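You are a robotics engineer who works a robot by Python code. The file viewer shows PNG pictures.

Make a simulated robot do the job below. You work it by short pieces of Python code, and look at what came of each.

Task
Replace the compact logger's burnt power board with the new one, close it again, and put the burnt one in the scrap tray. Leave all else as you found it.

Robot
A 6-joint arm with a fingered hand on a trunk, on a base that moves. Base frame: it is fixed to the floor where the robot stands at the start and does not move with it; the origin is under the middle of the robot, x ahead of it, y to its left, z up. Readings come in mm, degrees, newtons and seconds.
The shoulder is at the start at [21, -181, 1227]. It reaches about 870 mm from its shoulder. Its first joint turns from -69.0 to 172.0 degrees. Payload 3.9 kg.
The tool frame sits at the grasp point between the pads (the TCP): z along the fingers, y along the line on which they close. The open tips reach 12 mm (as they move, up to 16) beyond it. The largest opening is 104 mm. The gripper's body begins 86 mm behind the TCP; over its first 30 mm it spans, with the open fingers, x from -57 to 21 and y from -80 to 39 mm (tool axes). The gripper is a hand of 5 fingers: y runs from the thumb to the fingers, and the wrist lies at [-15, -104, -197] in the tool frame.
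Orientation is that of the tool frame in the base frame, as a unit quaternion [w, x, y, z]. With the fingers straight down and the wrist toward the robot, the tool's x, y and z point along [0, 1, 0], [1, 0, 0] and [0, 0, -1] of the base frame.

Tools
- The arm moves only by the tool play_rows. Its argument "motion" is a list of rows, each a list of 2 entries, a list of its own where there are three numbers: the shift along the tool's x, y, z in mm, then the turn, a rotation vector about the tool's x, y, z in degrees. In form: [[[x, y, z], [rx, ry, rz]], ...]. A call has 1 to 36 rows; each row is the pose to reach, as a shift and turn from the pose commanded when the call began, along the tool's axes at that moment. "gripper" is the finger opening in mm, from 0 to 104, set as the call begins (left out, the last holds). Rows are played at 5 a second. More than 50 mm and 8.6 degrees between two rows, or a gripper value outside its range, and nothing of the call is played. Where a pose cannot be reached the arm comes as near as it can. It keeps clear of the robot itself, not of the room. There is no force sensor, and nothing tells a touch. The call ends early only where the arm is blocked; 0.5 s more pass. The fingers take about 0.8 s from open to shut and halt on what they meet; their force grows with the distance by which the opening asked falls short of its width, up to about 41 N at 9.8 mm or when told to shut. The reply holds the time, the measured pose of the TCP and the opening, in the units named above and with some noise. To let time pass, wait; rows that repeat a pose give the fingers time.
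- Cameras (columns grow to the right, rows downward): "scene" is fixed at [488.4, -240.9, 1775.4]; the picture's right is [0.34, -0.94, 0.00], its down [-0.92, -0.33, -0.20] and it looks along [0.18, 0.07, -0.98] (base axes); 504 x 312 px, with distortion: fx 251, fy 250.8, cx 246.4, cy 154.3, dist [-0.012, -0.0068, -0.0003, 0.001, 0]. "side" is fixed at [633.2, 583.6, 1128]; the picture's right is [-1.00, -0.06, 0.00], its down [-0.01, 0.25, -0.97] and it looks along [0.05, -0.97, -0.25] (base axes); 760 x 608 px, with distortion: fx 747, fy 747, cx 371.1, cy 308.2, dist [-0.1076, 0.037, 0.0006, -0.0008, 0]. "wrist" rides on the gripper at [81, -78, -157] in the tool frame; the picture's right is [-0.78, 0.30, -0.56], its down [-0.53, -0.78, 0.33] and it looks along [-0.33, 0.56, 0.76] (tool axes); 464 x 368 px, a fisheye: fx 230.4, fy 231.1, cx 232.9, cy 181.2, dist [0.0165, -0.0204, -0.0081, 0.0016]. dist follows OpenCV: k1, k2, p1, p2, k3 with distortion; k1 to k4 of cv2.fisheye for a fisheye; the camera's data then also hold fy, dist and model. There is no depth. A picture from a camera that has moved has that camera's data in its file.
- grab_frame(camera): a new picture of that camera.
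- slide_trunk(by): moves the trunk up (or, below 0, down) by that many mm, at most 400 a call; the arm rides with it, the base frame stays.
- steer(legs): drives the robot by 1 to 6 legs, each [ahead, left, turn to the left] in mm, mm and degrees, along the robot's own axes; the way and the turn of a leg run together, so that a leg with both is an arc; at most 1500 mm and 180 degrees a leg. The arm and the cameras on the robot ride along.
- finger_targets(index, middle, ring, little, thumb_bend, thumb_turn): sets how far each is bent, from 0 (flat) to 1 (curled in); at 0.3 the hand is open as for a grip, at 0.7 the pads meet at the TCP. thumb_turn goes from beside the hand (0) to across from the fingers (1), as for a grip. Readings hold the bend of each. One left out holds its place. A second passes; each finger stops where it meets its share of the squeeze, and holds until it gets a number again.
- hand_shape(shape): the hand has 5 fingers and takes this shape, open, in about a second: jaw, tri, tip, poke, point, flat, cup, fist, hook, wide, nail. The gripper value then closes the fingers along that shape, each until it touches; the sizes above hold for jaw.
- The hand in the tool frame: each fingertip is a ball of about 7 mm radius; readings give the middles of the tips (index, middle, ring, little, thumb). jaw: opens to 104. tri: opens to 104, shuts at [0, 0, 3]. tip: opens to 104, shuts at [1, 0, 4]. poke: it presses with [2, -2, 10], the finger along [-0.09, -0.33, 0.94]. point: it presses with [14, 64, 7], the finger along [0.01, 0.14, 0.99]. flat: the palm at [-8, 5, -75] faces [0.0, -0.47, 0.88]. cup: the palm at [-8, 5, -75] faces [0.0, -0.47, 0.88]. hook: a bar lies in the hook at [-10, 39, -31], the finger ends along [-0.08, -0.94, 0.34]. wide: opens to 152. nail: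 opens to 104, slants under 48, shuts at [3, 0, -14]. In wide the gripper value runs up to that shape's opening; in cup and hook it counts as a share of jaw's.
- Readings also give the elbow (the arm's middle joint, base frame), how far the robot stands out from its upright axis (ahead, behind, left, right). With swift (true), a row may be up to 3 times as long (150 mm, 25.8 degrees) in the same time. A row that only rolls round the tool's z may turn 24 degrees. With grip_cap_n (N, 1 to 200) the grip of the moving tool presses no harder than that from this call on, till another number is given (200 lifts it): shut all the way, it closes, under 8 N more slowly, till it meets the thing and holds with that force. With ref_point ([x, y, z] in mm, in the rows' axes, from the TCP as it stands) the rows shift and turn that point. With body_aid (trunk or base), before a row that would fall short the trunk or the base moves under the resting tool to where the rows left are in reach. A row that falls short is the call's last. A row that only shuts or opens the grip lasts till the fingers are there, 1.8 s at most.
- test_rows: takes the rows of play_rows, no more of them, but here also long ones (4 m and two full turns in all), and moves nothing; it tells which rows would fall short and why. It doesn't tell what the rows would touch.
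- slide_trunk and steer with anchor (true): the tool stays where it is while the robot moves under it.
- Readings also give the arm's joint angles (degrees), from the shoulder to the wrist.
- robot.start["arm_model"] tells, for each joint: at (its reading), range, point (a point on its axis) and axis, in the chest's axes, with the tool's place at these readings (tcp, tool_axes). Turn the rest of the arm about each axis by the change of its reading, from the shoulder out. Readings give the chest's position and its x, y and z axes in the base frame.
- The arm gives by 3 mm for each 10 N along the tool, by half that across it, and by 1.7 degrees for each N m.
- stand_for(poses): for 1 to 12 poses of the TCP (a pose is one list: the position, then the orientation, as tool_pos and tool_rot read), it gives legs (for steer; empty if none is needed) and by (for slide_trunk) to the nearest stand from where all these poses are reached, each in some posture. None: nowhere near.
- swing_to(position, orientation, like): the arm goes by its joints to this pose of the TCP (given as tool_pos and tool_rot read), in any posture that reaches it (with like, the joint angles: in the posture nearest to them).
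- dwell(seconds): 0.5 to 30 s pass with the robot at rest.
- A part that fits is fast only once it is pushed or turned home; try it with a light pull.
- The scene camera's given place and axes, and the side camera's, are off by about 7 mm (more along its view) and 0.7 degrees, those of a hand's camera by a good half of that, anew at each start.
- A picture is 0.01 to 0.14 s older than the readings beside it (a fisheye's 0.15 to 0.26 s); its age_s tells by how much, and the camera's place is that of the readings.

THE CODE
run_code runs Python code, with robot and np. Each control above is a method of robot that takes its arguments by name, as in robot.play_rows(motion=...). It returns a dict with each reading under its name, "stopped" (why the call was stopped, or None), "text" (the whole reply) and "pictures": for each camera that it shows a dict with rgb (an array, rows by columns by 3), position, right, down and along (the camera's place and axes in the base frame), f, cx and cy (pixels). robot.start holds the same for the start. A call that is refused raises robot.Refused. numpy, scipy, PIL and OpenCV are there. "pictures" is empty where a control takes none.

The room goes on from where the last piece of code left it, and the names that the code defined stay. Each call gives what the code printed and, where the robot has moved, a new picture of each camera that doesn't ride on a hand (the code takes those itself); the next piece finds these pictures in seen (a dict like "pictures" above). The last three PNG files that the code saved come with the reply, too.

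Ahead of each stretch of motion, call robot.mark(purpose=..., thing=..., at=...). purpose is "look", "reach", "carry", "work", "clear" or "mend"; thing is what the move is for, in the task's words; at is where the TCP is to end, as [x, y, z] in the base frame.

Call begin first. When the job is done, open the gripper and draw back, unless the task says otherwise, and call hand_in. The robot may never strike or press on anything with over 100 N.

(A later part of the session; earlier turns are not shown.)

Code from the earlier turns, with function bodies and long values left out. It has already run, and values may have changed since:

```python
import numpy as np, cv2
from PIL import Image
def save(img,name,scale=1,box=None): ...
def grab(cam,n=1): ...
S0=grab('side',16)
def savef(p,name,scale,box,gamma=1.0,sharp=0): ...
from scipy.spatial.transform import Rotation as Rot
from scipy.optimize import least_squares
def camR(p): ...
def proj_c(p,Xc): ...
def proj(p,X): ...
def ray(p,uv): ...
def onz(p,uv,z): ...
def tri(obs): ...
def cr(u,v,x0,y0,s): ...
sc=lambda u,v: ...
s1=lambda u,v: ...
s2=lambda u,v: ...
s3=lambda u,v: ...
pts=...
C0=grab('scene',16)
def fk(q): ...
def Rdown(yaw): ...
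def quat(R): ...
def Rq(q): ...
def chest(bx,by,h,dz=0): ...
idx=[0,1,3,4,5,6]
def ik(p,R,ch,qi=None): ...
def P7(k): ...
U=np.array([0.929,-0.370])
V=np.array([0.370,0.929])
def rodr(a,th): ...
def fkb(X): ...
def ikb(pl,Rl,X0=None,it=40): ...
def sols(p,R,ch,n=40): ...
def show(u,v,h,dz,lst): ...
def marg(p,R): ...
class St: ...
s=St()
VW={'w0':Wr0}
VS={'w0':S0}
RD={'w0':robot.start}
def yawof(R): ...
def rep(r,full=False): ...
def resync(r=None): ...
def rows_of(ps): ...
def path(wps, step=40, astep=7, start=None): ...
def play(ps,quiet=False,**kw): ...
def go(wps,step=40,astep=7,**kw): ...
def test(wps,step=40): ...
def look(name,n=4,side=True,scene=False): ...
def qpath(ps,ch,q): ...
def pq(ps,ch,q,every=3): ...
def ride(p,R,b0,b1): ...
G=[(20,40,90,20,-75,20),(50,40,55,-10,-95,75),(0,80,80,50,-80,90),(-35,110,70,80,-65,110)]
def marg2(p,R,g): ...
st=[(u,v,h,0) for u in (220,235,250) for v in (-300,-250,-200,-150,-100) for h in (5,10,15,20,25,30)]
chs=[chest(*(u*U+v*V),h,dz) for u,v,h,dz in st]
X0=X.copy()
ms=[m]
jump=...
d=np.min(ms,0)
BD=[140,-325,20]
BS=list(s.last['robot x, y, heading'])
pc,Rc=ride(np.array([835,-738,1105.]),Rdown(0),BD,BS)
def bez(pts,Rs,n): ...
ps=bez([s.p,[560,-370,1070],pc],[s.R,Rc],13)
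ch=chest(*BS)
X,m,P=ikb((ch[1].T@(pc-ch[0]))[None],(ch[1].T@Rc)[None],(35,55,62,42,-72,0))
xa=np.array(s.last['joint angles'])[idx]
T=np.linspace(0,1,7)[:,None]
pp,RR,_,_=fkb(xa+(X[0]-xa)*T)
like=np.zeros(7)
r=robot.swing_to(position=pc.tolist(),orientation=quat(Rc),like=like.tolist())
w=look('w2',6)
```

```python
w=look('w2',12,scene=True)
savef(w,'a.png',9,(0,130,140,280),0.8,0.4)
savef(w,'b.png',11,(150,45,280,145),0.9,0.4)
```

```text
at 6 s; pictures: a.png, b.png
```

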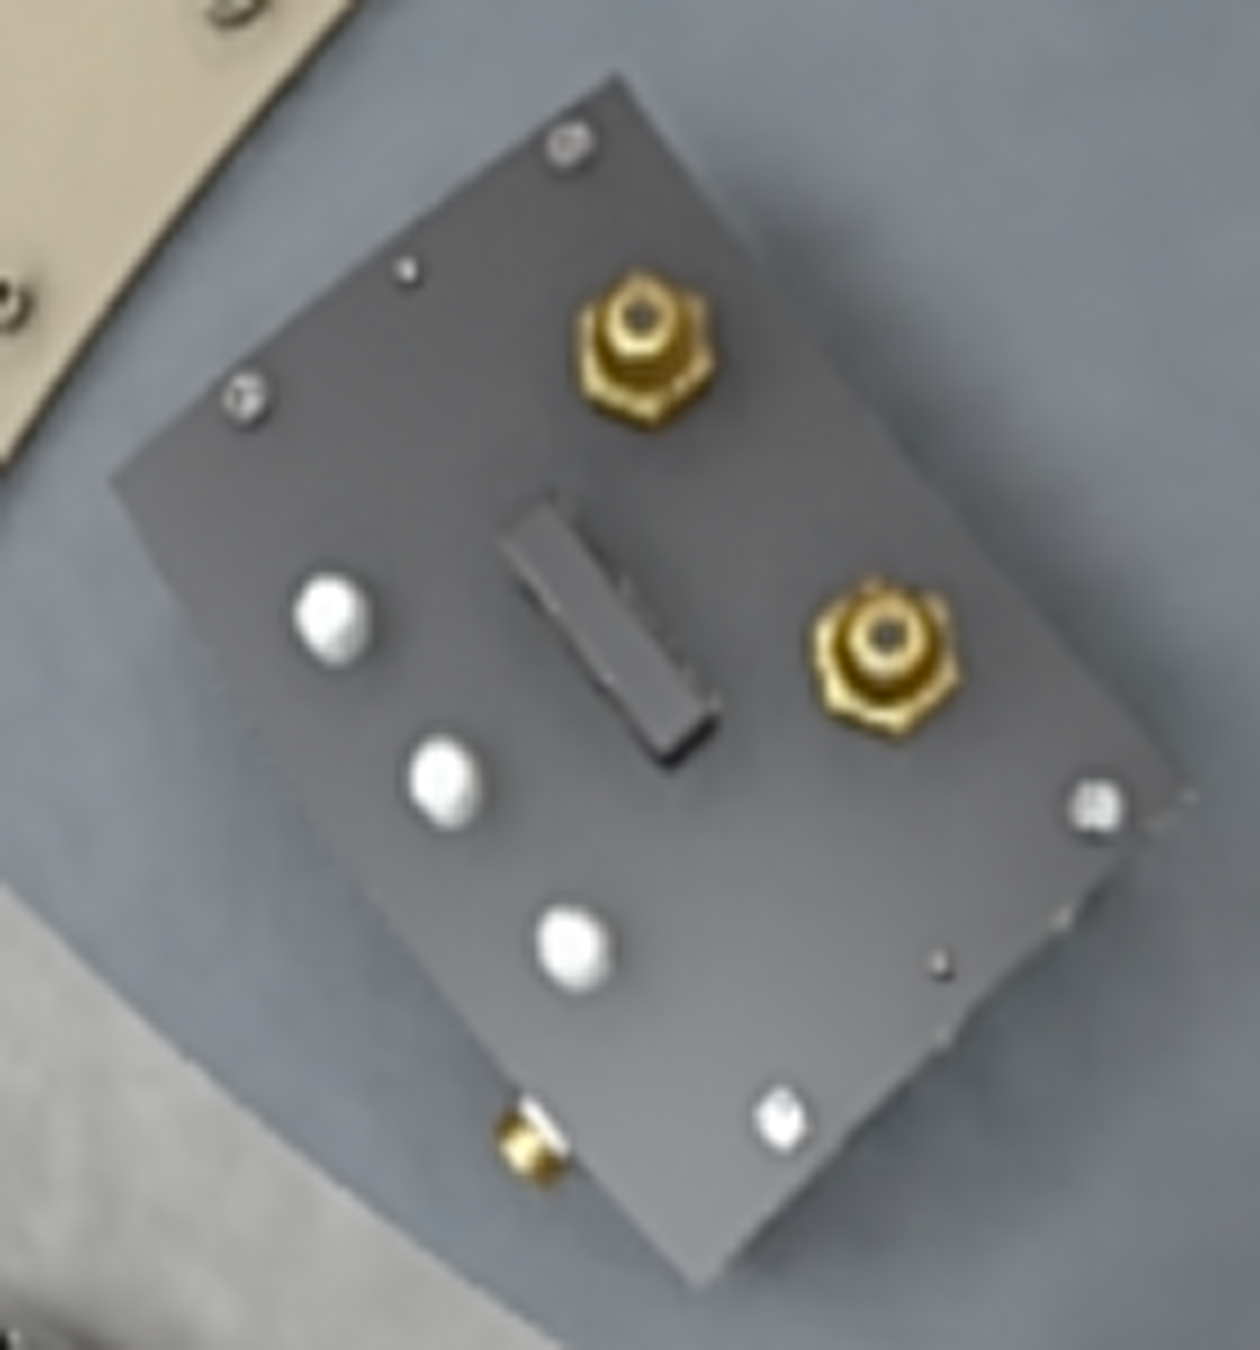

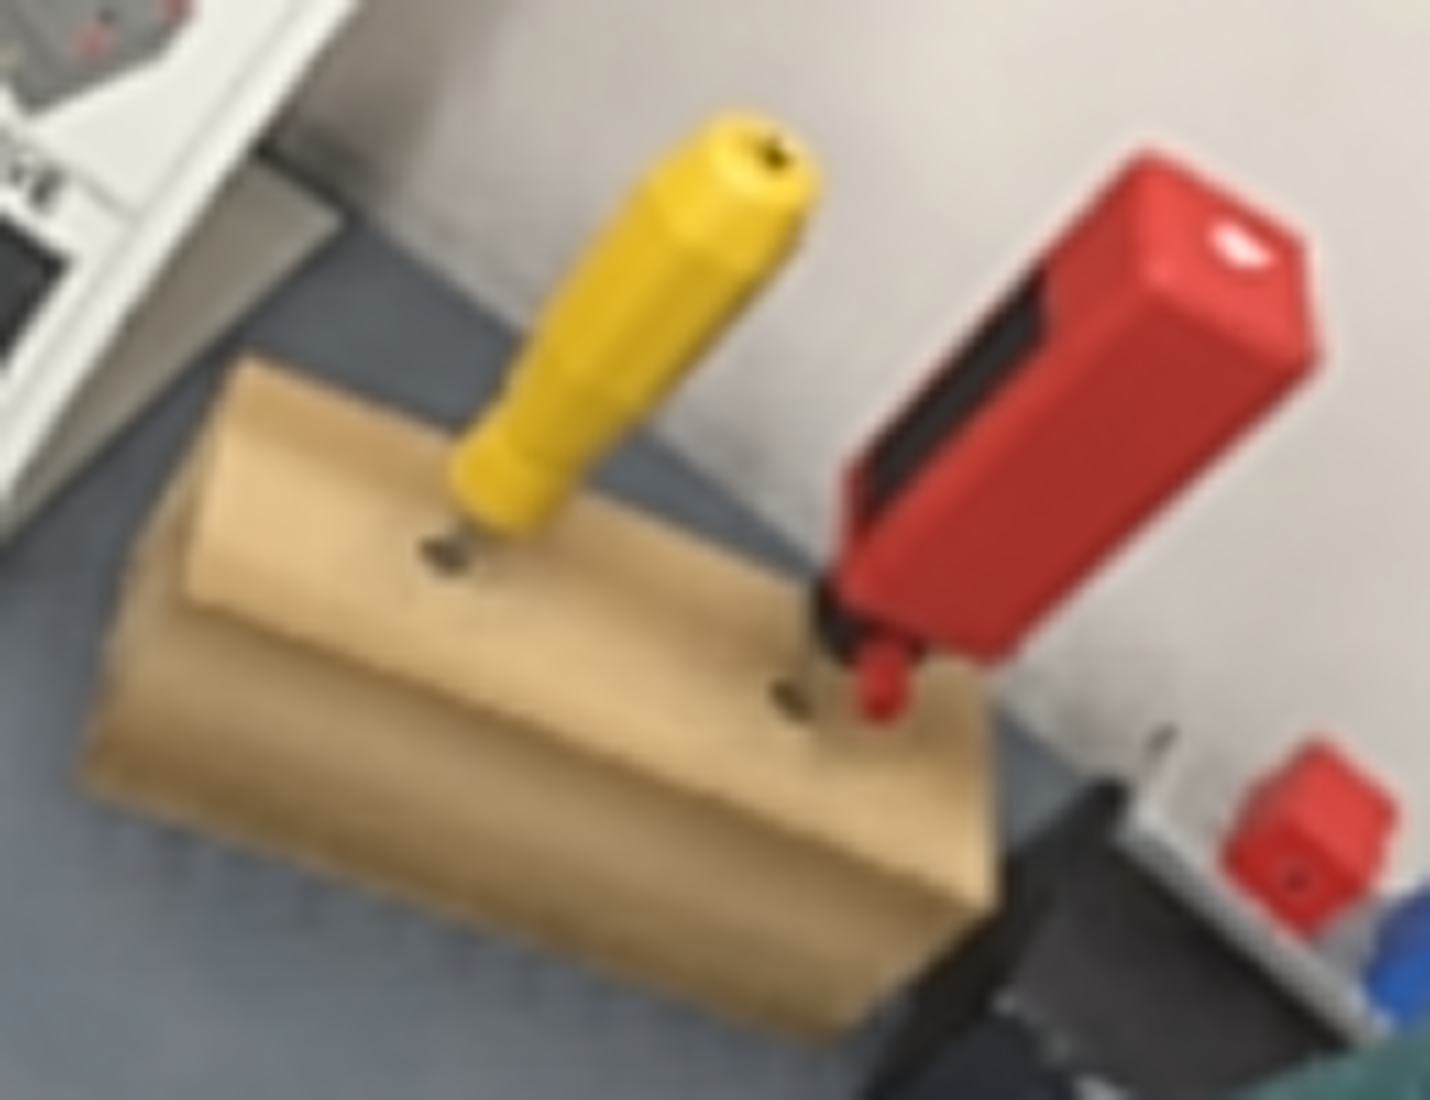

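```python
savef(VW['w1'],'a.png',7,(70,0,290,185),1,0.3)
savef(VW['w0'],'b.png',8,(130,0,340,160),1,0.3)
savef(C0,'c.png',8,(168,50,355,248),1,0.3)
```

```text
at 6 s; pictures: a.png, b.png, c.png
```

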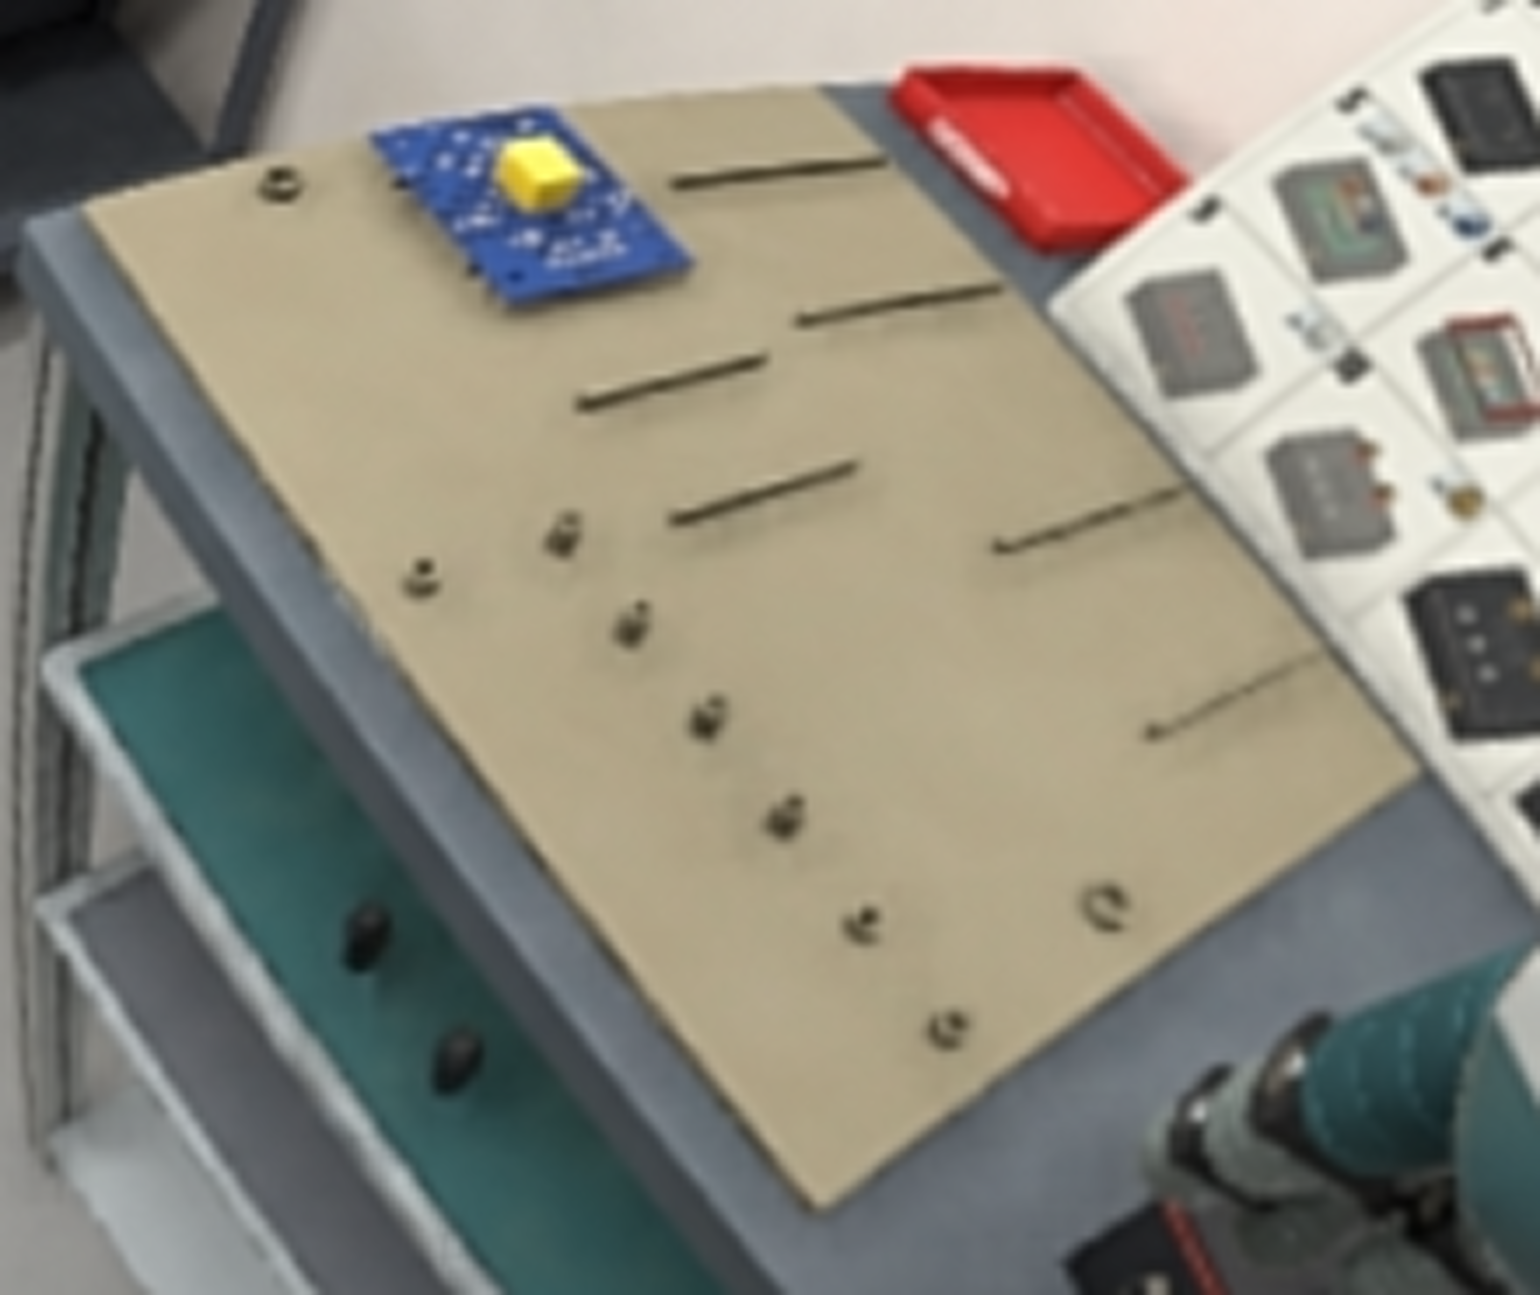

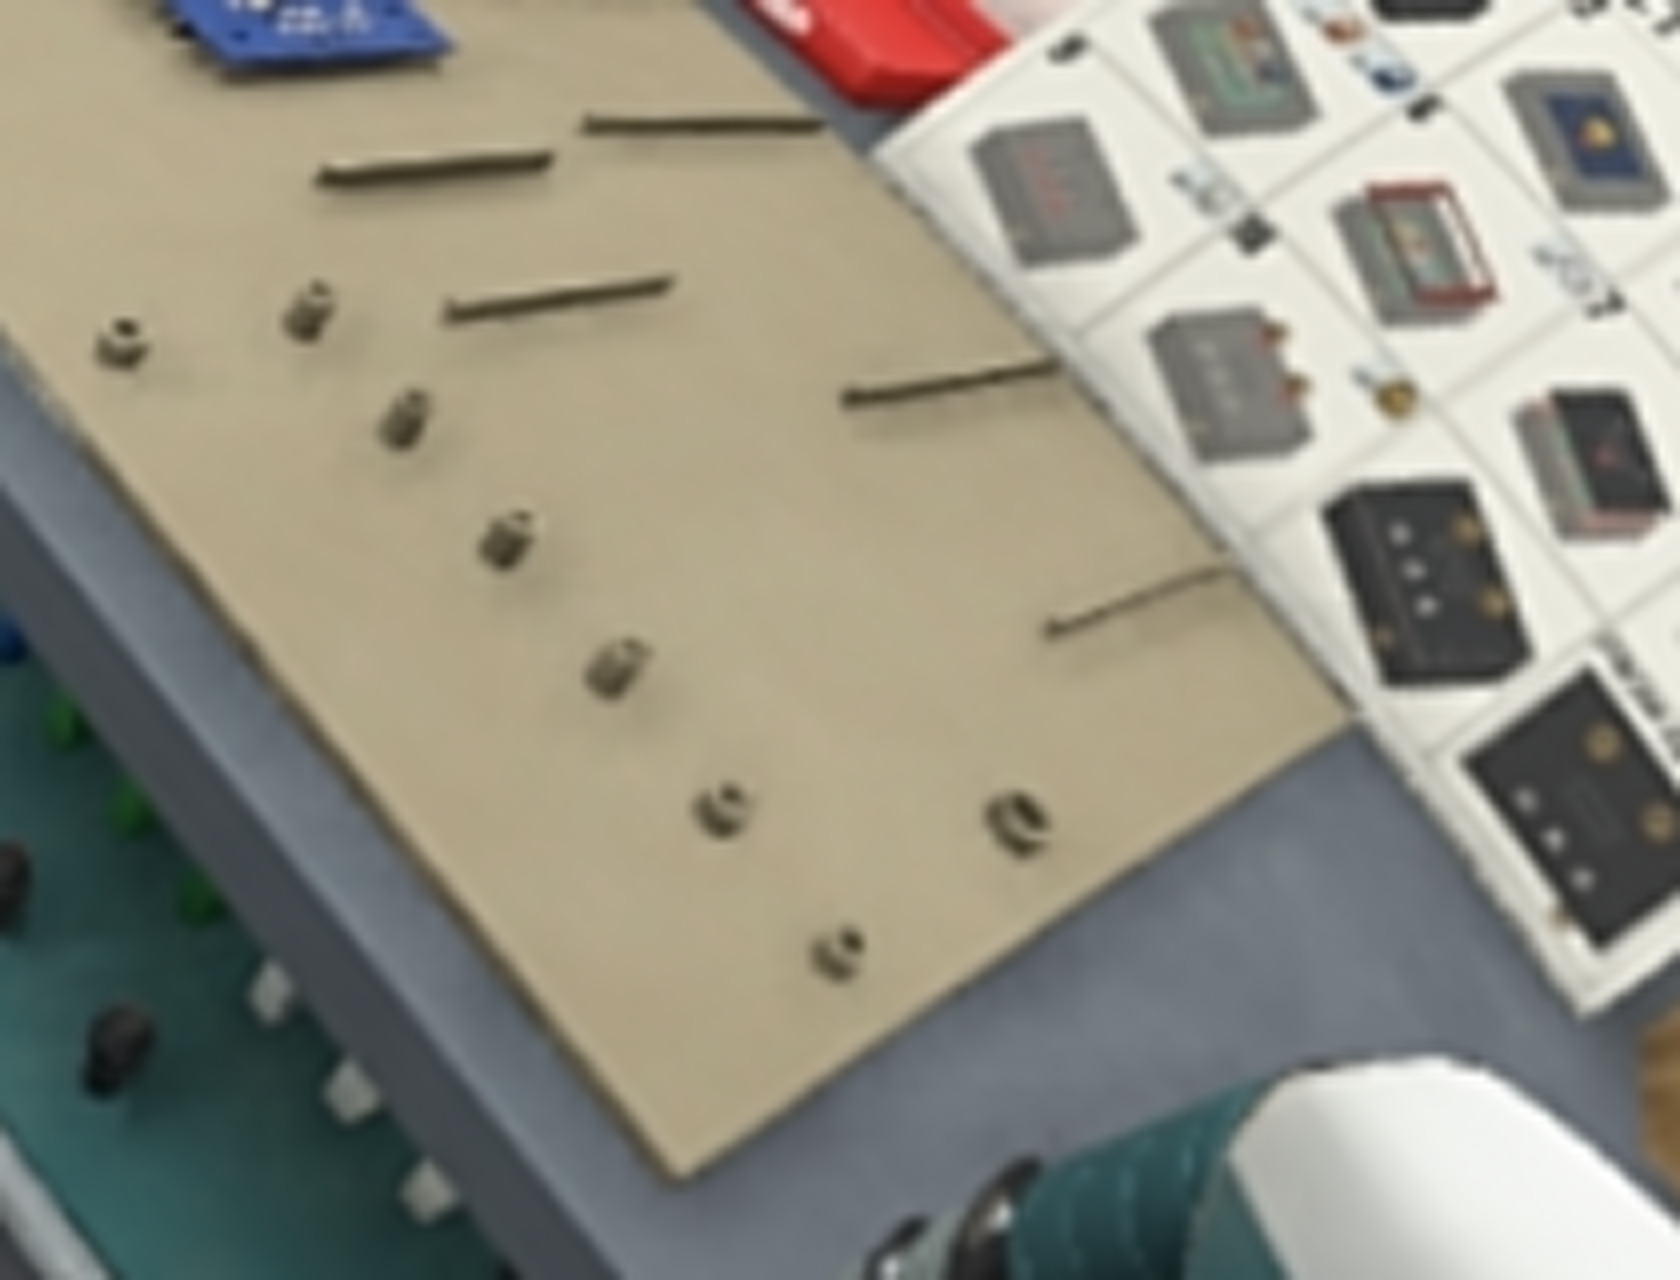

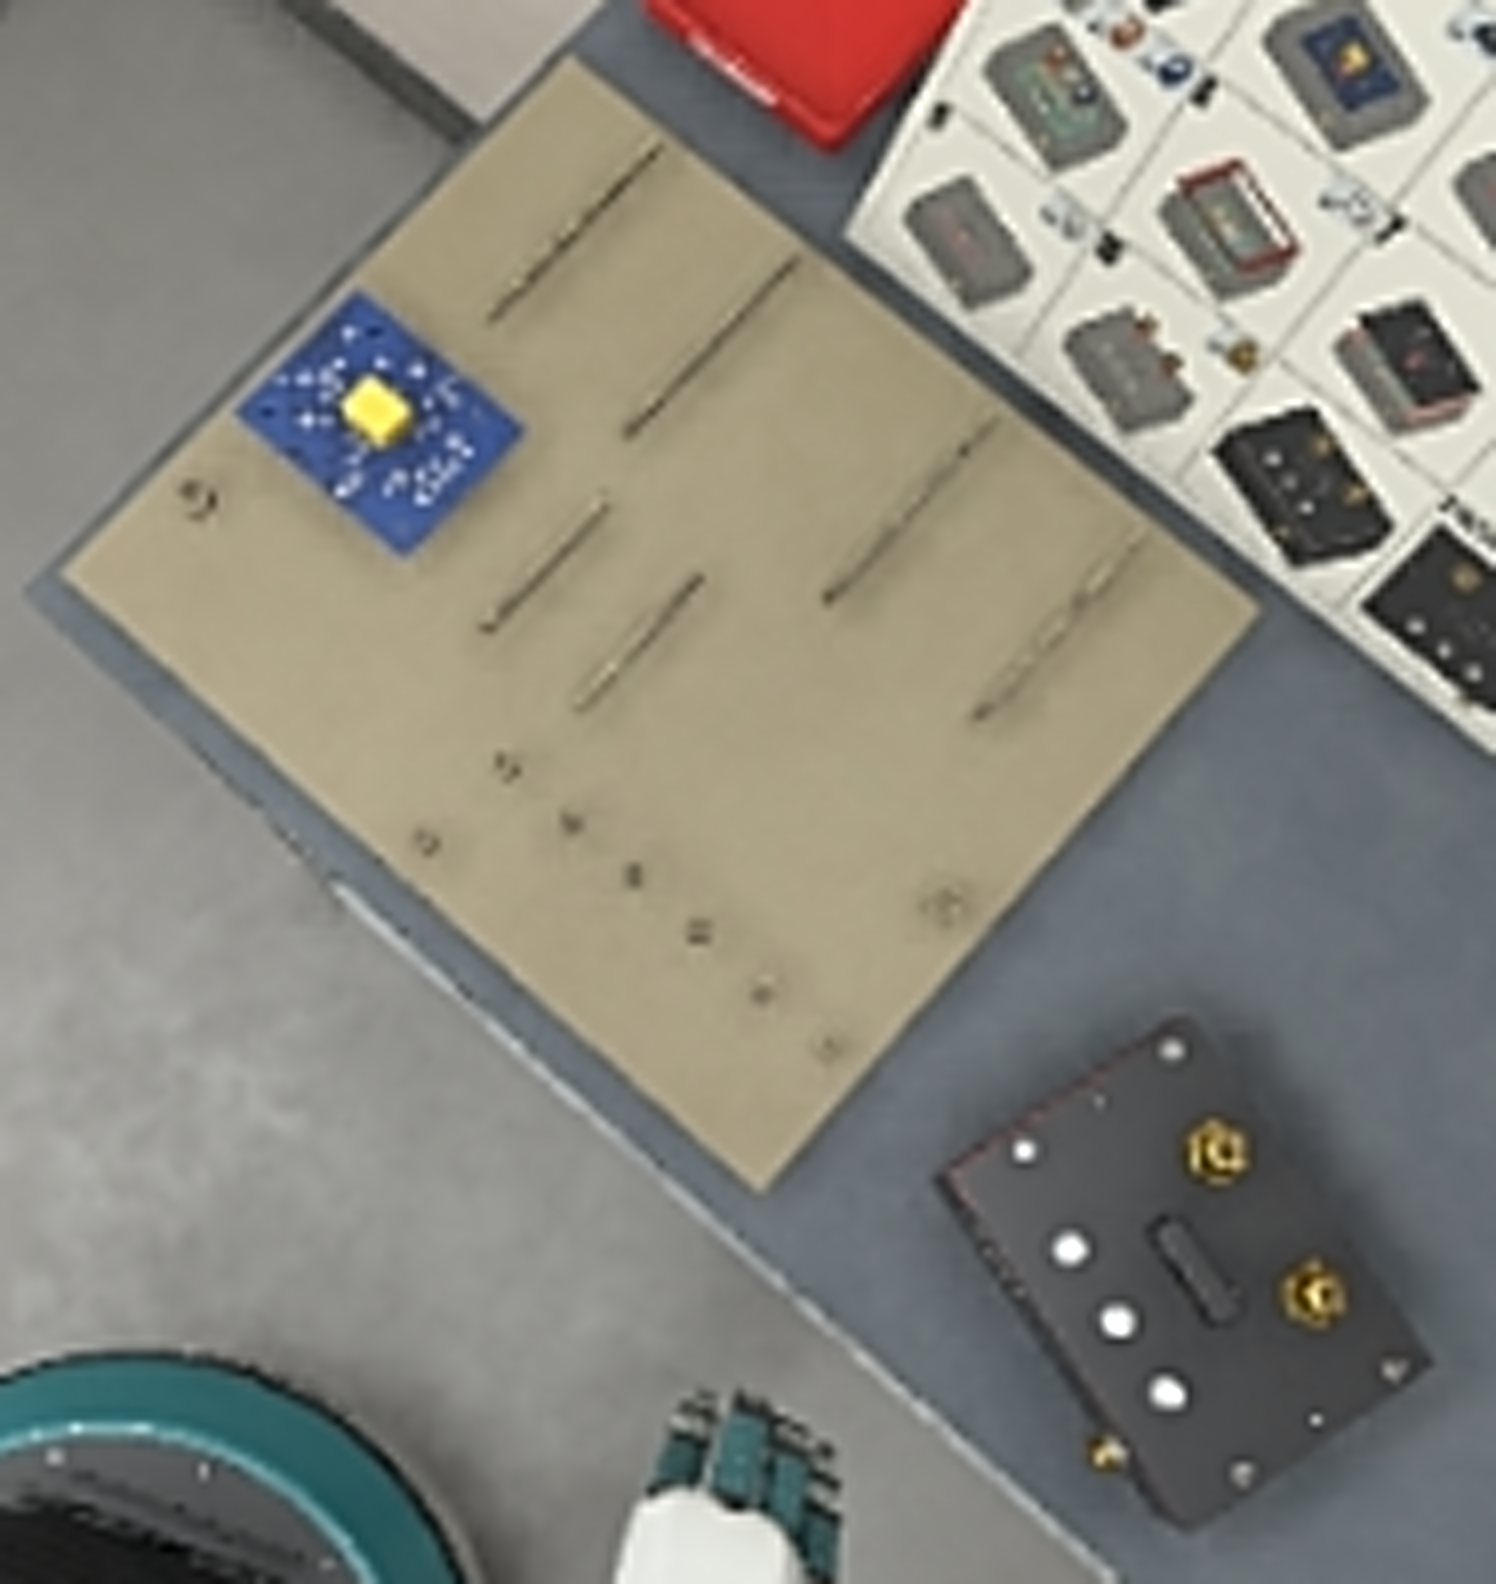

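```python
OBS=[]  # (view, point, uv, sigma)
def add(view,x0,y0,sc,d,sig=0.4):
    for k,(u,v) in d.items(): OBS.append((view,k,np.array(cr(u,v,x0,y0,sc)),sig))
for k,(a,b) in pts.items():
    OBS.append(('side',k,np.array(b),0.5))
add('scene',168,50,8,dict(matFL=(60,573),matFR=(762,1195),matBR=(1261,609),matBL=(571,56),pb1=(233,411),pb2=(356,288),pb3=(527,428),pb4=(404,560),scrBL=(1171,1049),scrFL=(1024,1151),scrFR=(1243,1473),scrBR=(1394,1369),pinL=(1099,1100),pinR=(1316,1419),lp1=(1070,1248),lp2=(1118,1321),lp3=(1168,1393),lidFR=(1185,1532),lidBR=(1436,1362),postBL=(845,235),ring2=(945,905),so3=(634,875),so4=(699,932)),0.3)
add('scene',360,125,14,dict(yhole=(404,336),rhole=(724,448),ytop=(724,234),rtop=(1182,316),blkBL=(243,148),blkFL=(180,397),blkFR=(897,645)),0.3)
add('side',240,140,7,dict(blkBL=(160,826),blkFL=(456,826),blkFR=(558,687)),0.5)
add('side',0,120,4,dict(postBL=(340,1078),postBR=(1128,735),postTR=(790,60)),0.5)
add('scene',150,0,4,dict(postBR=(825,580),postTR=(1091,351)),0.4)
add('side',0,320,3,dict(so5=(1291,126),so6=(1326,95),so7=(1261,304)),0.5)
add('w2',0,130,9,dict(lidBL=(618,70),lidFL=(107,484),lidFR=(700,1292),lidBR=(1197,797),scrBL=(569,143),scrFL=(246,397),scrFR=(780,1118),scrBR=(1097,806),pinL=(406,270),pinR=(939,964),lp1=(328,615),lp2=(441,778),lp3=(571,945)),0.3)
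add('w2',150,45,11,dict(yhole=(445,553),rhole=(793,699),ytop=(772,155),rtop=(1240,246),blkBL=(245,355),blkFL=(190,598),blkFR=(997,905)),0.4)
add('w2',0,0,3,dict(ring2=(78,383),matBR=(295,225),postBR=(432,299)),0.6)
add('w1',70,0,7,dict(matFL=(82,205),matFR=(821,1205),matBL=(815,87),matBR=(1422,772),pb1=(368,133),pb2=(548,106),pb3=(696,264),pb4=(510,306),ring1=(283,178),ring2=(1110,898),so1=(570,522),so2=(639,610),so3=(716,704),so4=(793,803),so5=(868,918),so6=(953,1022),so7=(425,568),postBL=(1048,302)),0.4)
add('w1',0,0,3,dict(postTR=(1118,271),ytop=(1101,409),rtop=(1164,444)),0.8)
add('w0',130,0,8,dict(matFR=(682,1172),matBR=(1355,715),pb3=(456,44),pb4=(226,70),ring2=(1025,808),so1=(320,294),so2=(418,399),so3=(521,521),so4=(630,648),so5=(731,796),so6=(849,940),so7=(127,329),postBL=(872,153),postBR=(1587,1015)),0.4)
add('w0',325,105,12,dict(yhole=(466,385),rhole=(622,582),blkBL=(335,168),blkFL=(358,340),blkFR=(700,800)),0.6)
def corr(p,d,own=True):
    # d: 3 shift (camera axes, mm), 3 turn (camera axes, deg)
    R=camR(p); R2=Rot.from_rotvec(np.radians(d[3:6])).as_matrix().T@R
    q=dict(p); q['position']=np.array(p['position'])+R.T@d[:3]; q['right'],q['down'],q['along']=R2; return q
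CAL={'side':np.zeros(6),'scene':np.zeros(6),'wrist':np.zeros(6)}
PTS={}
SAMEZ=[['matFL','matFR','matBR','matBL'],['lidBL','lidFL','lidFR','lidBR'],['scrBL','scrFL','scrFR','scrBR'],['so1','so2','so3','so4'],['pb1','pb2','pb3','pb4'],['yhole','rhole','blkBL','blkFL','blkFR'],['so5','so6','so7'],['lp1','lp2','lp3']]
def basecam(v): return S0 if v=='side' else C0 if v=='scene' else VW[v]
VCOR={}
def cam(v):
    if v in('side','scene'): return corr(basecam(v),CAL[v])
    return corr(VW[v],CAL['wrist']+VCOR.get(v,0))
def BA(sp=0.3,sr=0.05,verbose=True):
    from scipy.sparse import lil_matrix
    names=sorted({o[1] for o in OBS}); views=sorted({o[0] for o in OBS}); wv=[v for v in views if v not in('side','scene')]
    names=[n for n in names if len({o[0] for o in OBS if o[1]==n})>1]
    for n in names:
        if n not in PTS: PTS[n]=tri([(cam(o[0]),o[2]) for o in OBS if o[1]==n])[0]
    ni={n:i for i,n in enumerate(names)}
    byv={v:([ni[o[1]] for o in OBS if o[0]==v and o[1] in ni],np.array([o[2] for o in OBS if o[0]==v and o[1] in ni]),np.array([o[3] for o in OBS if o[0]==v and o[1] in ni])) for v in views}
    x0=np.r_[CAL['side'],CAL['scene'],CAL['wrist'],np.concatenate([VCOR.get(v,np.zeros(6)) for v in wv]),np.concatenate([PTS[n] for n in names])]
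    o=18+6*len(wv)
    def f(x,det=False):
        X=x[o:].reshape(-1,3); res=[]; D={}
        for v in views:
            d=x[0:6] if v=='side' else x[6:12] if v=='scene' else x[12:18]+x[18+6*wv.index(v):24+6*wv.index(v)]
            i,uv,sg=byv[v]; e=proj(corr(basecam(v),d),X[i])-uv; D[v]=(i,e); e=e/sg[:,None]
            res.append((e/(1+(e/2.5)**2)**0.25).ravel())
        res+= [x[0:12]/np.array([5,5,8,.5,.5,.5]*2),x[12:18]/np.array([3,3,4,.3,.3,.3]),x[18:o]/np.array([sp]*3+[sr]*3).repeat(1).tolist().__mul__(len(wv))]
        for g in SAMEZ:
            z=X[[ni[n] for n in g if n in ni],2]
            if len(z)>1: res.append((z-z.mean())/0.15)
        return D if det else np.concatenate(res)
    r=least_squares(f,x0,x_scale='jac',max_nfev=30); x=r.x
    CAL['side'],CAL['scene'],CAL['wrist']=x[0:6],x[6:12],x[12:18]
    for j,v in enumerate(wv): VCOR[v]=x[18+6*j:24+6*j]
    cov=np.linalg.inv(r.jac.T@r.jac); sd=np.sqrt(np.diag(cov))
    for n in names: PTS[n]=x[o+3*ni[n]:o+3*ni[n]+3]
    print('cost',r.cost,'n',len(r.fun)-len(x))
    for j,k in enumerate(('side','scene','wrist')): print(k,CAL[k],'sd',sd[6*j:6*j+6])
    for v,(i,e) in f(x,True).items():
        print(v,'rms %.2f'%np.sqrt((e**2).mean()),VCOR.get(v,''),[(names[a],tuple(np.round(b,1).tolist())) for a,b in zip(i,e) if np.abs(b).max()>0.8])
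    if verbose:
        for n in names: print(n,PTS[n],sd[o+3*ni[n]:o+3*ni[n]+3])
BA()
```

```text
cost 47.20995702930349 n 177
side [ 0.86  1.92 -1.45 -0.5  -0.16 -0.04] sd [3.42 3.   4.06 0.09 0.14 0.11]
scene [-5.57  1.15 -4.73 -0.12 -0.2  -0.16] sd [3.02 3.37 3.13 0.19 0.17 0.14]
wrist [ 1.81  0.65  1.68 -0.2   0.05  0.28] sd [2.17 2.16 2.75 0.13 0.11 0.11]
scene rms 0.19  []
side rms 0.23  []
w0 rms 0.38 [-0.14  0.07  0.04 -0.03 -0.04  0.  ] [('pb4', (0.3, -1.2)), ('blkFR', (1.1, 0.0))]
w1 rms 0.29 [ 0.27 -0.11 -0.15  0.05  0.06  0.01] [('ytop', (1.2, -0.3))]
w2 rms 0.22 [-0.12  0.05  0.12 -0.02 -0.01 -0.01] [('matBR', (-0.0, -0.8))]
blkBL [ 879.51 -598.46  891.06] [3.1  3.01 3.07]
blkFL [ 809.38 -599.61  891.05] [2.93 2.87 3.07]
blkFR [ 809.83 -790.02  891.07] [3.03 3.08 3.08]
lidBL [ 660.3 -435.4  883.5] [2.57 2.63 2.96]
lidBR [ 549.44 -579.94  883.48] [2.38 2.37 2.96]
lidFL [ 555.46 -356.68  883.48] [2.39 2.56 2.95]
lidFR [ 446.68 -500.41  883.49] [2.23 2.24 2.96]
lp1 [ 542.28 -414.81  895.89] [2.35 2.43 2.96]
lp2 [ 520.61 -443.17  895.91] [2.31 2.37 2.96]
lp3 [ 498.92 -471.93  895.88] [2.28 2.32 2.96]
matBL [1043.05    3.75  827.44] [3.94 3.83 2.96]
matBR [ 875.51 -423.07  827.47] [3.05 3.06 2.96]
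matFL [688.88 144.9  827.38] [2.92 3.35 2.96]
matFR [ 521.91 -284.56  827.47] [2.36 2.47 2.96]
pb1 [794.57  90.24 837.77] [3.06 3.42 2.95]
pb2 [878.1   58.19 837.72] [3.22 3.5  2.95]
pb3 [835.82 -50.19 837.75] [3.04 3.28 2.95]
pb4 [751.73 -17.49 837.64] [2.88 3.2  2.95]
pinL [ 609.06 -407.53  885.49] [2.46 2.54 2.99]
pinR [ 510.36 -537.03  884.87] [2.31 2.32 3.07]
postBL [ 996.51 -163.9   826.08] [3.37 3.44 3.08]
postBR [ 842.75 -556.77  824.98] [3.05 3.04 3.16]
postTR [ 981.79 -610.53 1087.92] [3.31 3.27 3.05]
rhole [ 844.89 -736.2   891.1 ] [3.08 3.06 3.08]
ring1 [748.64  93.3  834.72] [2.98 3.47 3.01]
ring2 [ 680.86 -319.7   835.48] [2.64 2.72 3.  ]
rtop [ 843.28 -735.   1048.27] [3.03 2.99 3.04]
scrBL [ 641.22 -431.66  887.23] [2.52 2.57 2.96]
scrBR [ 542.81 -561.42  887.23] [2.36 2.36 2.96]
scrFL [ 576.89 -383.34  887.25] [2.41 2.51 2.96]
scrFR [ 478.47 -512.34  887.23] [2.26 2.28 2.96]
so1 [ 671.58 -101.53  840.79] [2.7  2.94 2.93]
so2 [ 656.57 -139.57  840.82] [2.65 2.86 2.93]
so3 [ 641.55 -178.01  840.8 ] [2.59 2.77 2.93]
so4 [ 626.6 -215.8  840.8] [2.55 2.7  2.93]
so5 [ 611.35 -253.67  836.17] [2.53 2.65 2.94]
so6 [ 596.51 -292.19  836.2 ] [2.49 2.59 2.94]
so7 [624.3  -78.13 836.23] [2.63 2.9  2.93]
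yhole [ 845.02 -650.9   891.11] [3.04 2.97 3.07]
ytop [ 841.88 -653.96 1017.65] [2.98 2.9  3.03]
at 6 s; pictures: none, as the robot has not moved
```

```python
from PIL import ImageDraw
# nominal camera mount in tool frame, from readings
def toolpose_r(v): return np.array(RD[v]['tool_pos'],float),Rq(RD[v]['tool_rot'])
for v in ('w0','w1','w2'):
    p,R=toolpose_r(v); print(R.T@(VW[v]['position']-p),np.degrees(Rot.from_matrix(camR(VW[v])@R).as_rotvec()))
def crop(p,c,box,scale,marks=(),circ=(),gamma=0.85,sharp=0.3,lines=(),grid=False):
    f=p['f32']; x0,y0,x1,y1=[int(a) for a in box]
    f=np.pad(f,((60,60),(60,60),(0,0))); im=cv2.resize(f[y0+60:y1+60,x0+60:x1+60],None,fx=scale,fy=scale,interpolation=cv2.INTER_CUBIC)
    if sharp: im=im+sharp*(im-cv2.GaussianBlur(im,(0,0),scale*1.0))
    im=Image.fromarray((255*(np.clip(im,0,255)/255)**gamma).astype(np.uint8)); d=ImageDraw.Draw(im)
    T=lambda uv:((uv[...,0]-x0+0.5)*scale,(uv[...,1]-y0+0.5)*scale)
    for X in marks:
        u,v=T(proj(c,X)[0]); 
        for a,b in((1,0),(-1,0),(0,1),(0,-1)): d.line([u+3*a,v+3*b,u+10*a,v+10*b],fill=(255,0,255))
    for X,r in circ:
        X=np.array(X,float); a=X-c['position']; a/=np.linalg.norm(a); e1=np.cross(a,[0,0,1.]); e1/=np.linalg.norm(e1); e2=np.cross(a,e1); th=np.linspace(0,2*np.pi,40)[:,None]
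        u,v=T(proj(c,X+r*(np.cos(th)*e1+np.sin(th)*e2))); d.line(list(zip(u,v)),fill=(255,0,255))
    for L in lines:
        L=np.array(L,float); L=np.concatenate([np.linspace(a,b,8) for a,b in zip(L[:-1],L[1:])]); u,v=T(proj(c,L)); d.line(list(zip(u,v)),fill=(0,255,255))
    d.text((3,3),'%d,%d x%g'%(x0,y0,scale),fill=(255,255,0))
    return im
def around(p,c,X,hw,scale,hh=None,**kw):
    u,v=np.round(proj(c,X)[0]).astype(int); hh=hh or hw
    print('crop',u-hw,v-hh,scale)
    return crop(p,c,(u-hw,v-hh,u+hw,v+hh),scale,**kw)
def sheet(ims,name,cols=3):
    w=max(i.width for i in ims); h=max(i.height for i in ims); rows=(len(ims)+cols-1)//cols
    o=Image.new('RGB',(w*min(cols,len(ims)),h*rows))
    for k,i in enumerate(ims): o.paste(i,((k%cols)*w,(k//cols)*h))
    o.save(name)
def tips(v):
    p,R=toolpose_r(v); return np.array(RD[v]['fingertips'])@R.T+p
ims=[]
for v in ('w0','w1','w2'):
    T=tips(v); ims.append(around(VS[v],cam('side'),T[4],20,12,circ=[(t,7) for t in T]))
for v in ('w0','w1','w2'):
    T=tips(v); ims.append(around(VS[v],cam('side'),T[1],20,12,circ=[(t,7) for t in T]))
sheet(ims,'a.png')
T=tips('w2'); sheet([around(VW['w2'],cam('w2'),T[i],35,10,circ=[(t,7) for t in T]) for i in (4,1)],'b.png')
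```

```text
[  81.33  -77.41 -157.08] [  38.54  -38.57 -143.63]
[  81.82  -76.02 -158.28] [  38.42  -38.54 -143.59]
[  82.    -76.84 -158.13] [  38.72  -38.43 -143.91]
crop 662 254 12
crop 673 163 12
crop 511 105 12
crop 562 253 12
crop 570 163 12
crop 440 106 12
crop 169 256 10
crop 218 142 10
at 6 s; pictures: a.png, b.png
```

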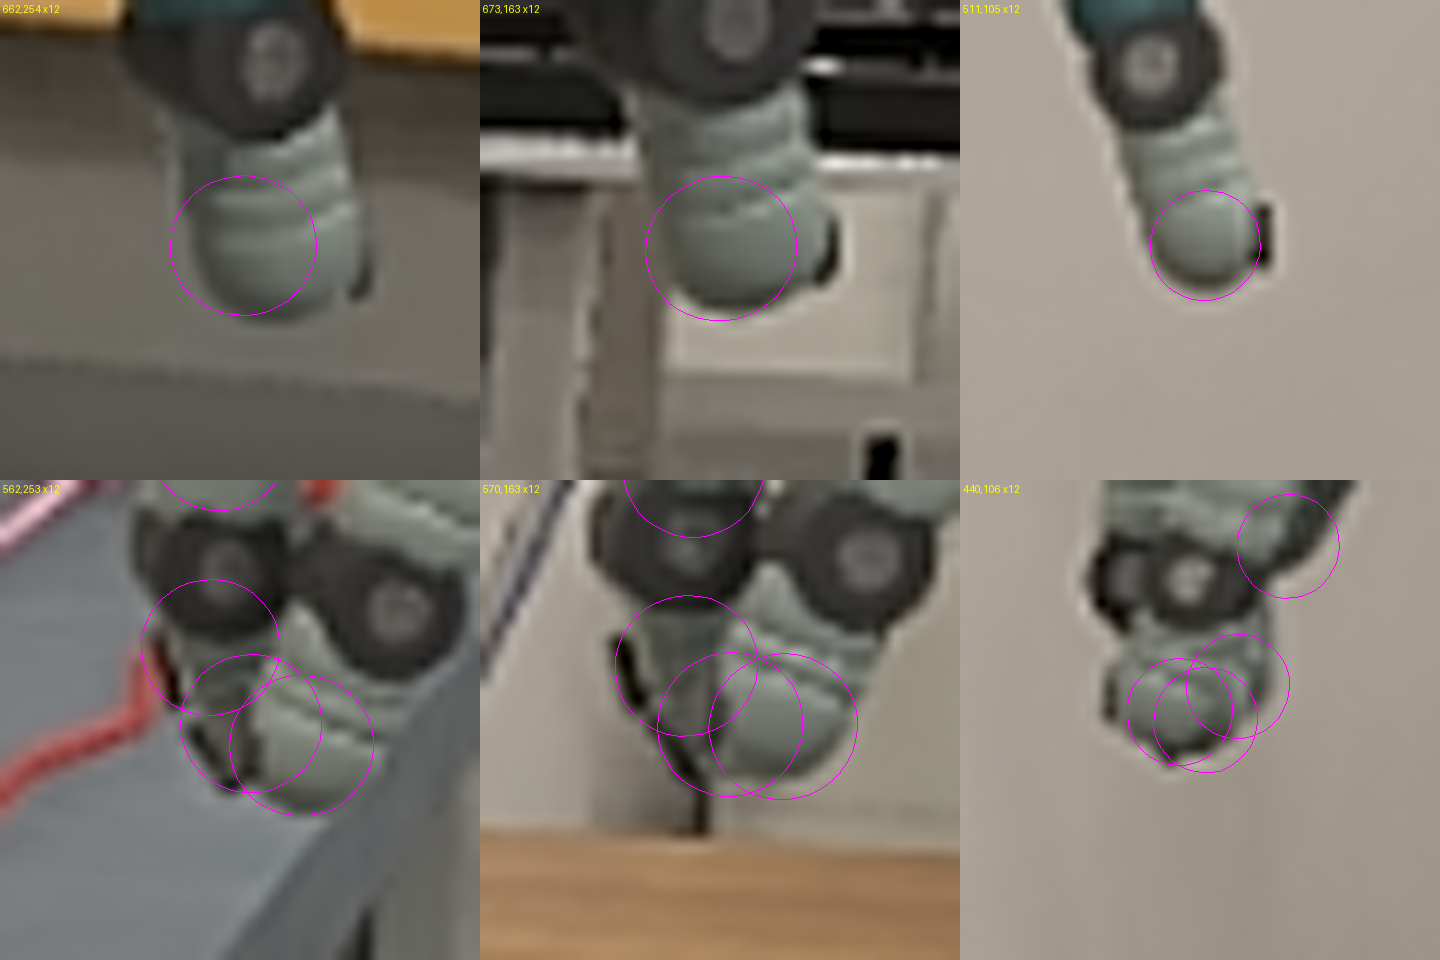

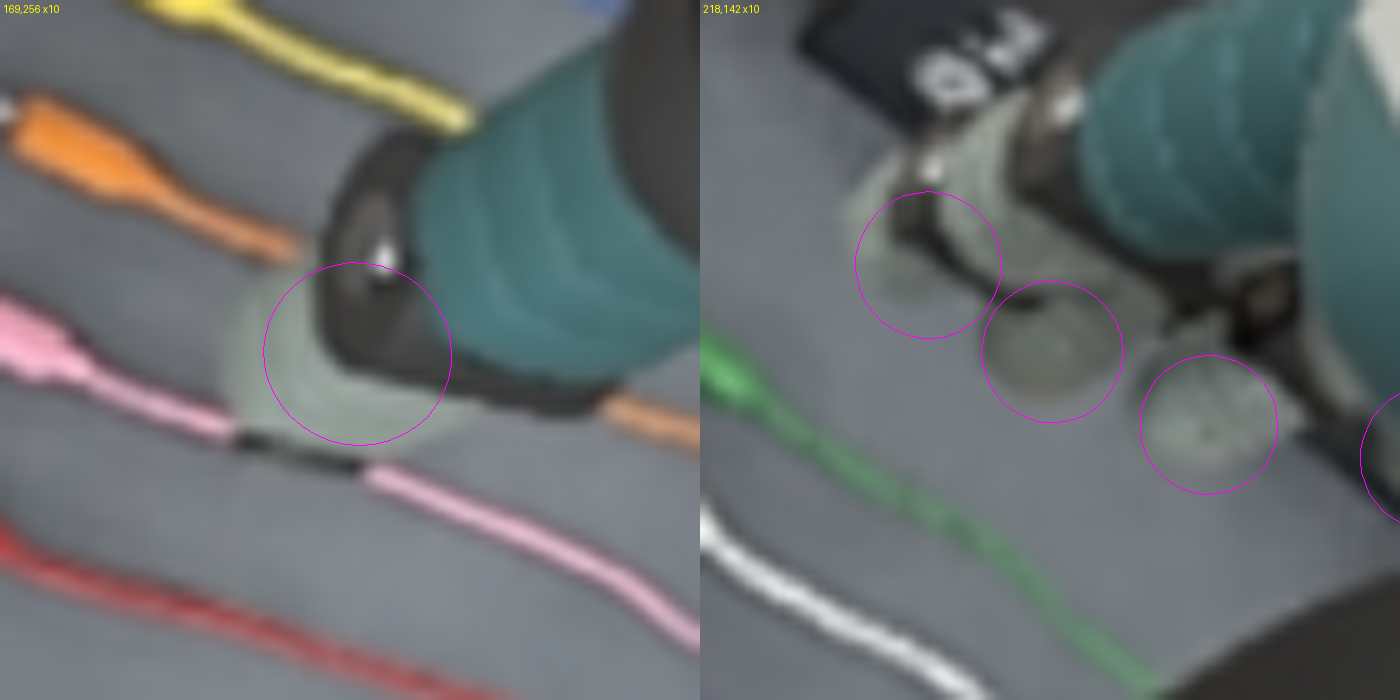

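```python
PAIRS=[]
def addpair(r,w):
    p=np.array(r['tool_pos'],float); R=Rq(r['tool_rot']); PAIRS.append((R.T@(w['position']-p),camR(w)@R))
for v in ('w0','w1','w2'): addpair(RD[v],VW[v])
def mount():
    return np.mean([a for a,b in PAIRS],0),Rot.from_matrix(np.array([b for a,b in PAIRS])).mean().as_matrix()
def toolpose(w):
    if isinstance(w,str): w=VW[w]
    t,M=mount(); R=camR(w).T@M; return w['position']-R@t,R
def tips(v):
    p,R=toolpose(v); return np.array(RD[v]['fingertips'])@R.T+p
TOBS=[] # (camera view, hand view, finger, uv, sig)
TOBS+=[('side','w0',4,cr(268,248,662,254,12),.8),('side','w1',4,cr(260,240,673,163,12),.8),('side','w2',4,cr(246,235,511,105,12),.6),('side','w1',0,cr(303,235,570,163,12),.8),('side','w0',0,cr(308,262,562,253,12),.8),
 ('w2','w2',1,cr(343,327,218,142,10),1.),('w2','w2',2,cr(500,405,218,142,10),1.),('w2','w2',0,cr(212,228,218,142,10),1.2),('w2','w2',4,cr(315,350,169,256,10),1.5)]
def BA(sp=0.25,sr=0.04,verbose=True):
    names=sorted({o[1] for o in OBS}); views=sorted({o[0] for o in OBS}); wv=[v for v in views if v not in('side','scene')]
    names=[n for n in names if len({o[0] for o in OBS if o[1]==n})>1]
    for n in names:
        if n not in PTS: PTS[n]=tri([(cam(o[0]),o[2]) for o in OBS if o[1]==n])[0]
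    ni={n:i for i,n in enumerate(names)}
    byv={v:([ni[o[1]] for o in OBS if o[0]==v and o[1] in ni],np.array([o[2] for o in OBS if o[0]==v and o[1] in ni]),np.array([o[3] for o in OBS if o[0]==v and o[1] in ni])) for v in views}
    x0=np.r_[CAL['side'],CAL['scene'],CAL['wrist'],np.concatenate([VCOR.get(v,np.zeros(6)) for v in wv]),np.concatenate([PTS[n] for n in names])]
    o=18+6*len(wv); TX=[tips(t[1])[t[2]] for t in TOBS]
    def f(x,det=False):
        X=x[o:].reshape(-1,3); res=[]; D={}; cs={}
        for v in views:
            d=x[0:6] if v=='side' else x[6:12] if v=='scene' else x[12:18]+x[18+6*wv.index(v):24+6*wv.index(v)]
            cs[v]=corr(basecam(v),d)
            i,uv,sg=byv[v]; e=proj(cs[v],X[i])-uv; D[v]=(i,e); e=e/sg[:,None]
            res.append((e/(1+(e/2.5)**2)**0.25).ravel())
        te=[]
        for t,Xt in zip(TOBS,TX):
            c=cs[t[0]] if t[0] in('side','scene') else corr(basecam(t[0]),x[12:18])
            e=proj(c,Xt)[0]-t[3]; te.append(e); res.append(e/t[4])
        res+= [x[0:12]/np.array([5,5,8,.5,.5,.5]*2),x[12:18]/np.array([3,3,4,.3,.3,.3]),x[18:o]/np.array(([sp]*3+[sr]*3)*len(wv))]
        for g in SAMEZ:
            z=X[[ni[n] for n in g if n in ni],2]
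            if len(z)>1: res.append((z-z.mean())/0.15)
        return (D,te) if det else np.concatenate(res)
    r=least_squares(f,x0,x_scale='jac',max_nfev=30); x=r.x
    CAL['side'],CAL['scene'],CAL['wrist']=x[0:6],x[6:12],x[12:18]
    for j,v in enumerate(wv): VCOR[v]=x[18+6*j:24+6*j]
    cov=np.linalg.inv(r.jac.T@r.jac); sd=np.sqrt(np.diag(cov))
    for n in names: PTS[n]=x[o+3*ni[n]:o+3*ni[n]+3]
    print('cost',r.cost,'n',len(r.fun)-len(x))
    for j,k in enumerate(('side','scene','wrist')): print(k,CAL[k],'sd',sd[6*j:6*j+6])
    D,te=f(x,True); print('tips',np.array(te).round(1).tolist())
    for v,(i,e) in D.items():
        print(v,'rms %.2f'%np.sqrt((e**2).mean()),VCOR.get(v,''),[(names[a],tuple(np.round(b,1).tolist())) for a,b in zip(i,e) if np.abs(b).max()>0.8])
    for n in names:
        if verbose is True or (verbose and any(n.startswith(a) for a in verbose)): print(n,PTS[n],sd[o+3*ni[n]:o+3*ni[n]+3])
BA(verbose=['scr','so','r','y','lid','mat'])
```

```text
cost 52.9894019176647 n 195
side [ 0.12  2.04  4.96 -0.49 -0.05 -0.03] sd [2.01 1.29 2.06 0.07 0.1  0.09]
scene [-2.73  2.66 -2.09 -0.17 -0.11 -0.05] sd [2.56 3.   1.58 0.18 0.16 0.1 ]
wrist [ 3.44  3.23  4.75 -0.25  0.13  0.39] sd [0.58 0.68 0.84 0.12 0.09 0.08]
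tips [[-0.6, 0.1], [-0.9, -0.5], [0.2, -0.3], [0.2, -0.2], [0.4, 0.5], [-0.6, 0.3], [-0.4, -0.1], [-0.1, 1.3], [1.1, -0.3]]
scene rms 0.20  []
side rms 0.23  []
w0 rms 0.38 [-0.1   0.06  0.03 -0.02 -0.03  0.  ] [('pb4', (0.3, -1.2)), ('blkFR', (1.1, 0.0))]
w1 rms 0.31 [ 0.24 -0.1  -0.1   0.04  0.05  0.01] [('ytop', (1.2, -0.4))]
w2 rms 0.22 [-0.09 -0.    0.07 -0.01 -0.01 -0.  ] []
lidBL [ 659.37 -439.72  882.29] [0.85 1.03 0.7 ]
lidBR [ 548.41 -583.69  882.28] [0.79 0.89 0.71]
lidFL [ 554.9  -361.01  882.27] [0.7  1.08 0.7 ]
lidFR [ 446.07 -504.12  882.28] [0.65 0.87 0.7 ]
matBL [1042.12   -2.27  826.26] [2.27 1.76 0.85]
matBR [ 874.25 -427.82  826.28] [1.27 1.27 0.85]
matFL [688.97 139.4  826.2 ] [1.31 1.43 0.84]
matFR [ 521.53 -288.7   826.29] [0.7  0.85 0.83]
rhole [ 843.2  -740.52  889.79] [1.29 1.44 1.02]
ring1 [748.55  87.73 833.43] [1.37 1.62 1.13]
ring2 [ 680.12 -324.17  834.29] [0.94 1.01 0.91]
rtop [ 841.65 -739.29 1046.65] [1.28 1.39 1.13]
scrBL [ 640.33 -435.94  886.  ] [0.78 0.97 0.69]
scrBR [ 541.85 -565.2   886.01] [0.7  0.88 0.7 ]
scrFL [ 576.23 -387.59  886.03] [0.71 0.97 0.69]
scrFR [ 477.76 -516.09  886.02] [0.65 0.86 0.69]
so1 [ 671.24 -106.48  839.6 ] [1.05 1.09 0.77]
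so2 [ 656.18 -144.4   839.63] [1.   1.04 0.77]
so3 [ 641.13 -182.7   839.62] [0.93 0.97 0.77]
so4 [ 626.13 -220.36  839.61] [0.89 0.94 0.76]
so5 [ 610.82 -258.08  835.01] [0.88 0.94 0.75]
so6 [ 595.94 -296.47  835.04] [0.83 0.93 0.75]
so7 [624.09 -83.06 835.06] [0.99 1.08 0.75]
yhole [ 843.47 -655.29  889.8 ] [1.24 1.3  1.02]
ytop [ 840.36 -658.29 1016.09] [1.21 1.24 1.09]
at 6 s; pictures: none, as the robot has not moved
```

```python
cS,cC=cam('side'),cam('scene')
E=onz(cC,[sc(985,465),sc(1120,560),sc(487,92),sc(1400,772)],822); print(E,E[:,:2]@U)
E=onz(cam('w2'),[cr(400,240,150,45,11),cr(800,555,150,45,11),cr(1060,755,150,45,11)],822); print(E,E[:,:2]@U)
E=onz(cC,[sc(85,497),sc(450,828),sc(800,1140)],822); print(E,E[:,:2]@U)
def boxl(c,R,h):
    P=lambda a,b,d:np.array(c)+R@(np.array([a,b,d])*h)
    return [[P(-1,-1,z),P(1,-1,z),P(1,1,z),P(-1,1,z),P(-1,-1,z)] for z in(-1,1)]+[[P(a,b,-1),P(a,b,1)] for a in(-1,1) for b in (-1,1)]
L=boxl([842.3,-739.7,993],np.eye(3),np.array([19,22,54]))
sheet([around(VW['w2'],cam('w2'),[842,-740,975],34,10,lines=L),around(S0,cS,[842,-740,975],30,7,hh=50,lines=L),around(C0,cC,[842,-740,975],24,14,lines=L),around(VW['w0'],cam('w0'),[842,-740,975],28,12,lines=L)],'a.png',2)
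```

```text
[[ 1012.41  -683.2    822.  ]
 [  961.98  -832.48   822.  ]
 [ 1245.61   -76.37   822.  ]
 [  849.27 -1134.85   822.  ]] [1193.32 1201.69 1185.43 1208.86]
[[1023.01 -649.46  822.  ]
 [ 966.57 -779.23  822.  ]
 [ 935.19 -866.48  822.  ]] [1190.68 1186.26 1189.39]
[[ 674.68  151.76  822.  ]
 [ 493.76 -296.07  822.  ]
 [ 342.86 -676.2   822.  ]] [570.63 568.24 568.71]
crop 208 53 10
crop 266 145 7
crop 404 128 14
crop 370 115 12
at 6 s; pictures: a.png
```

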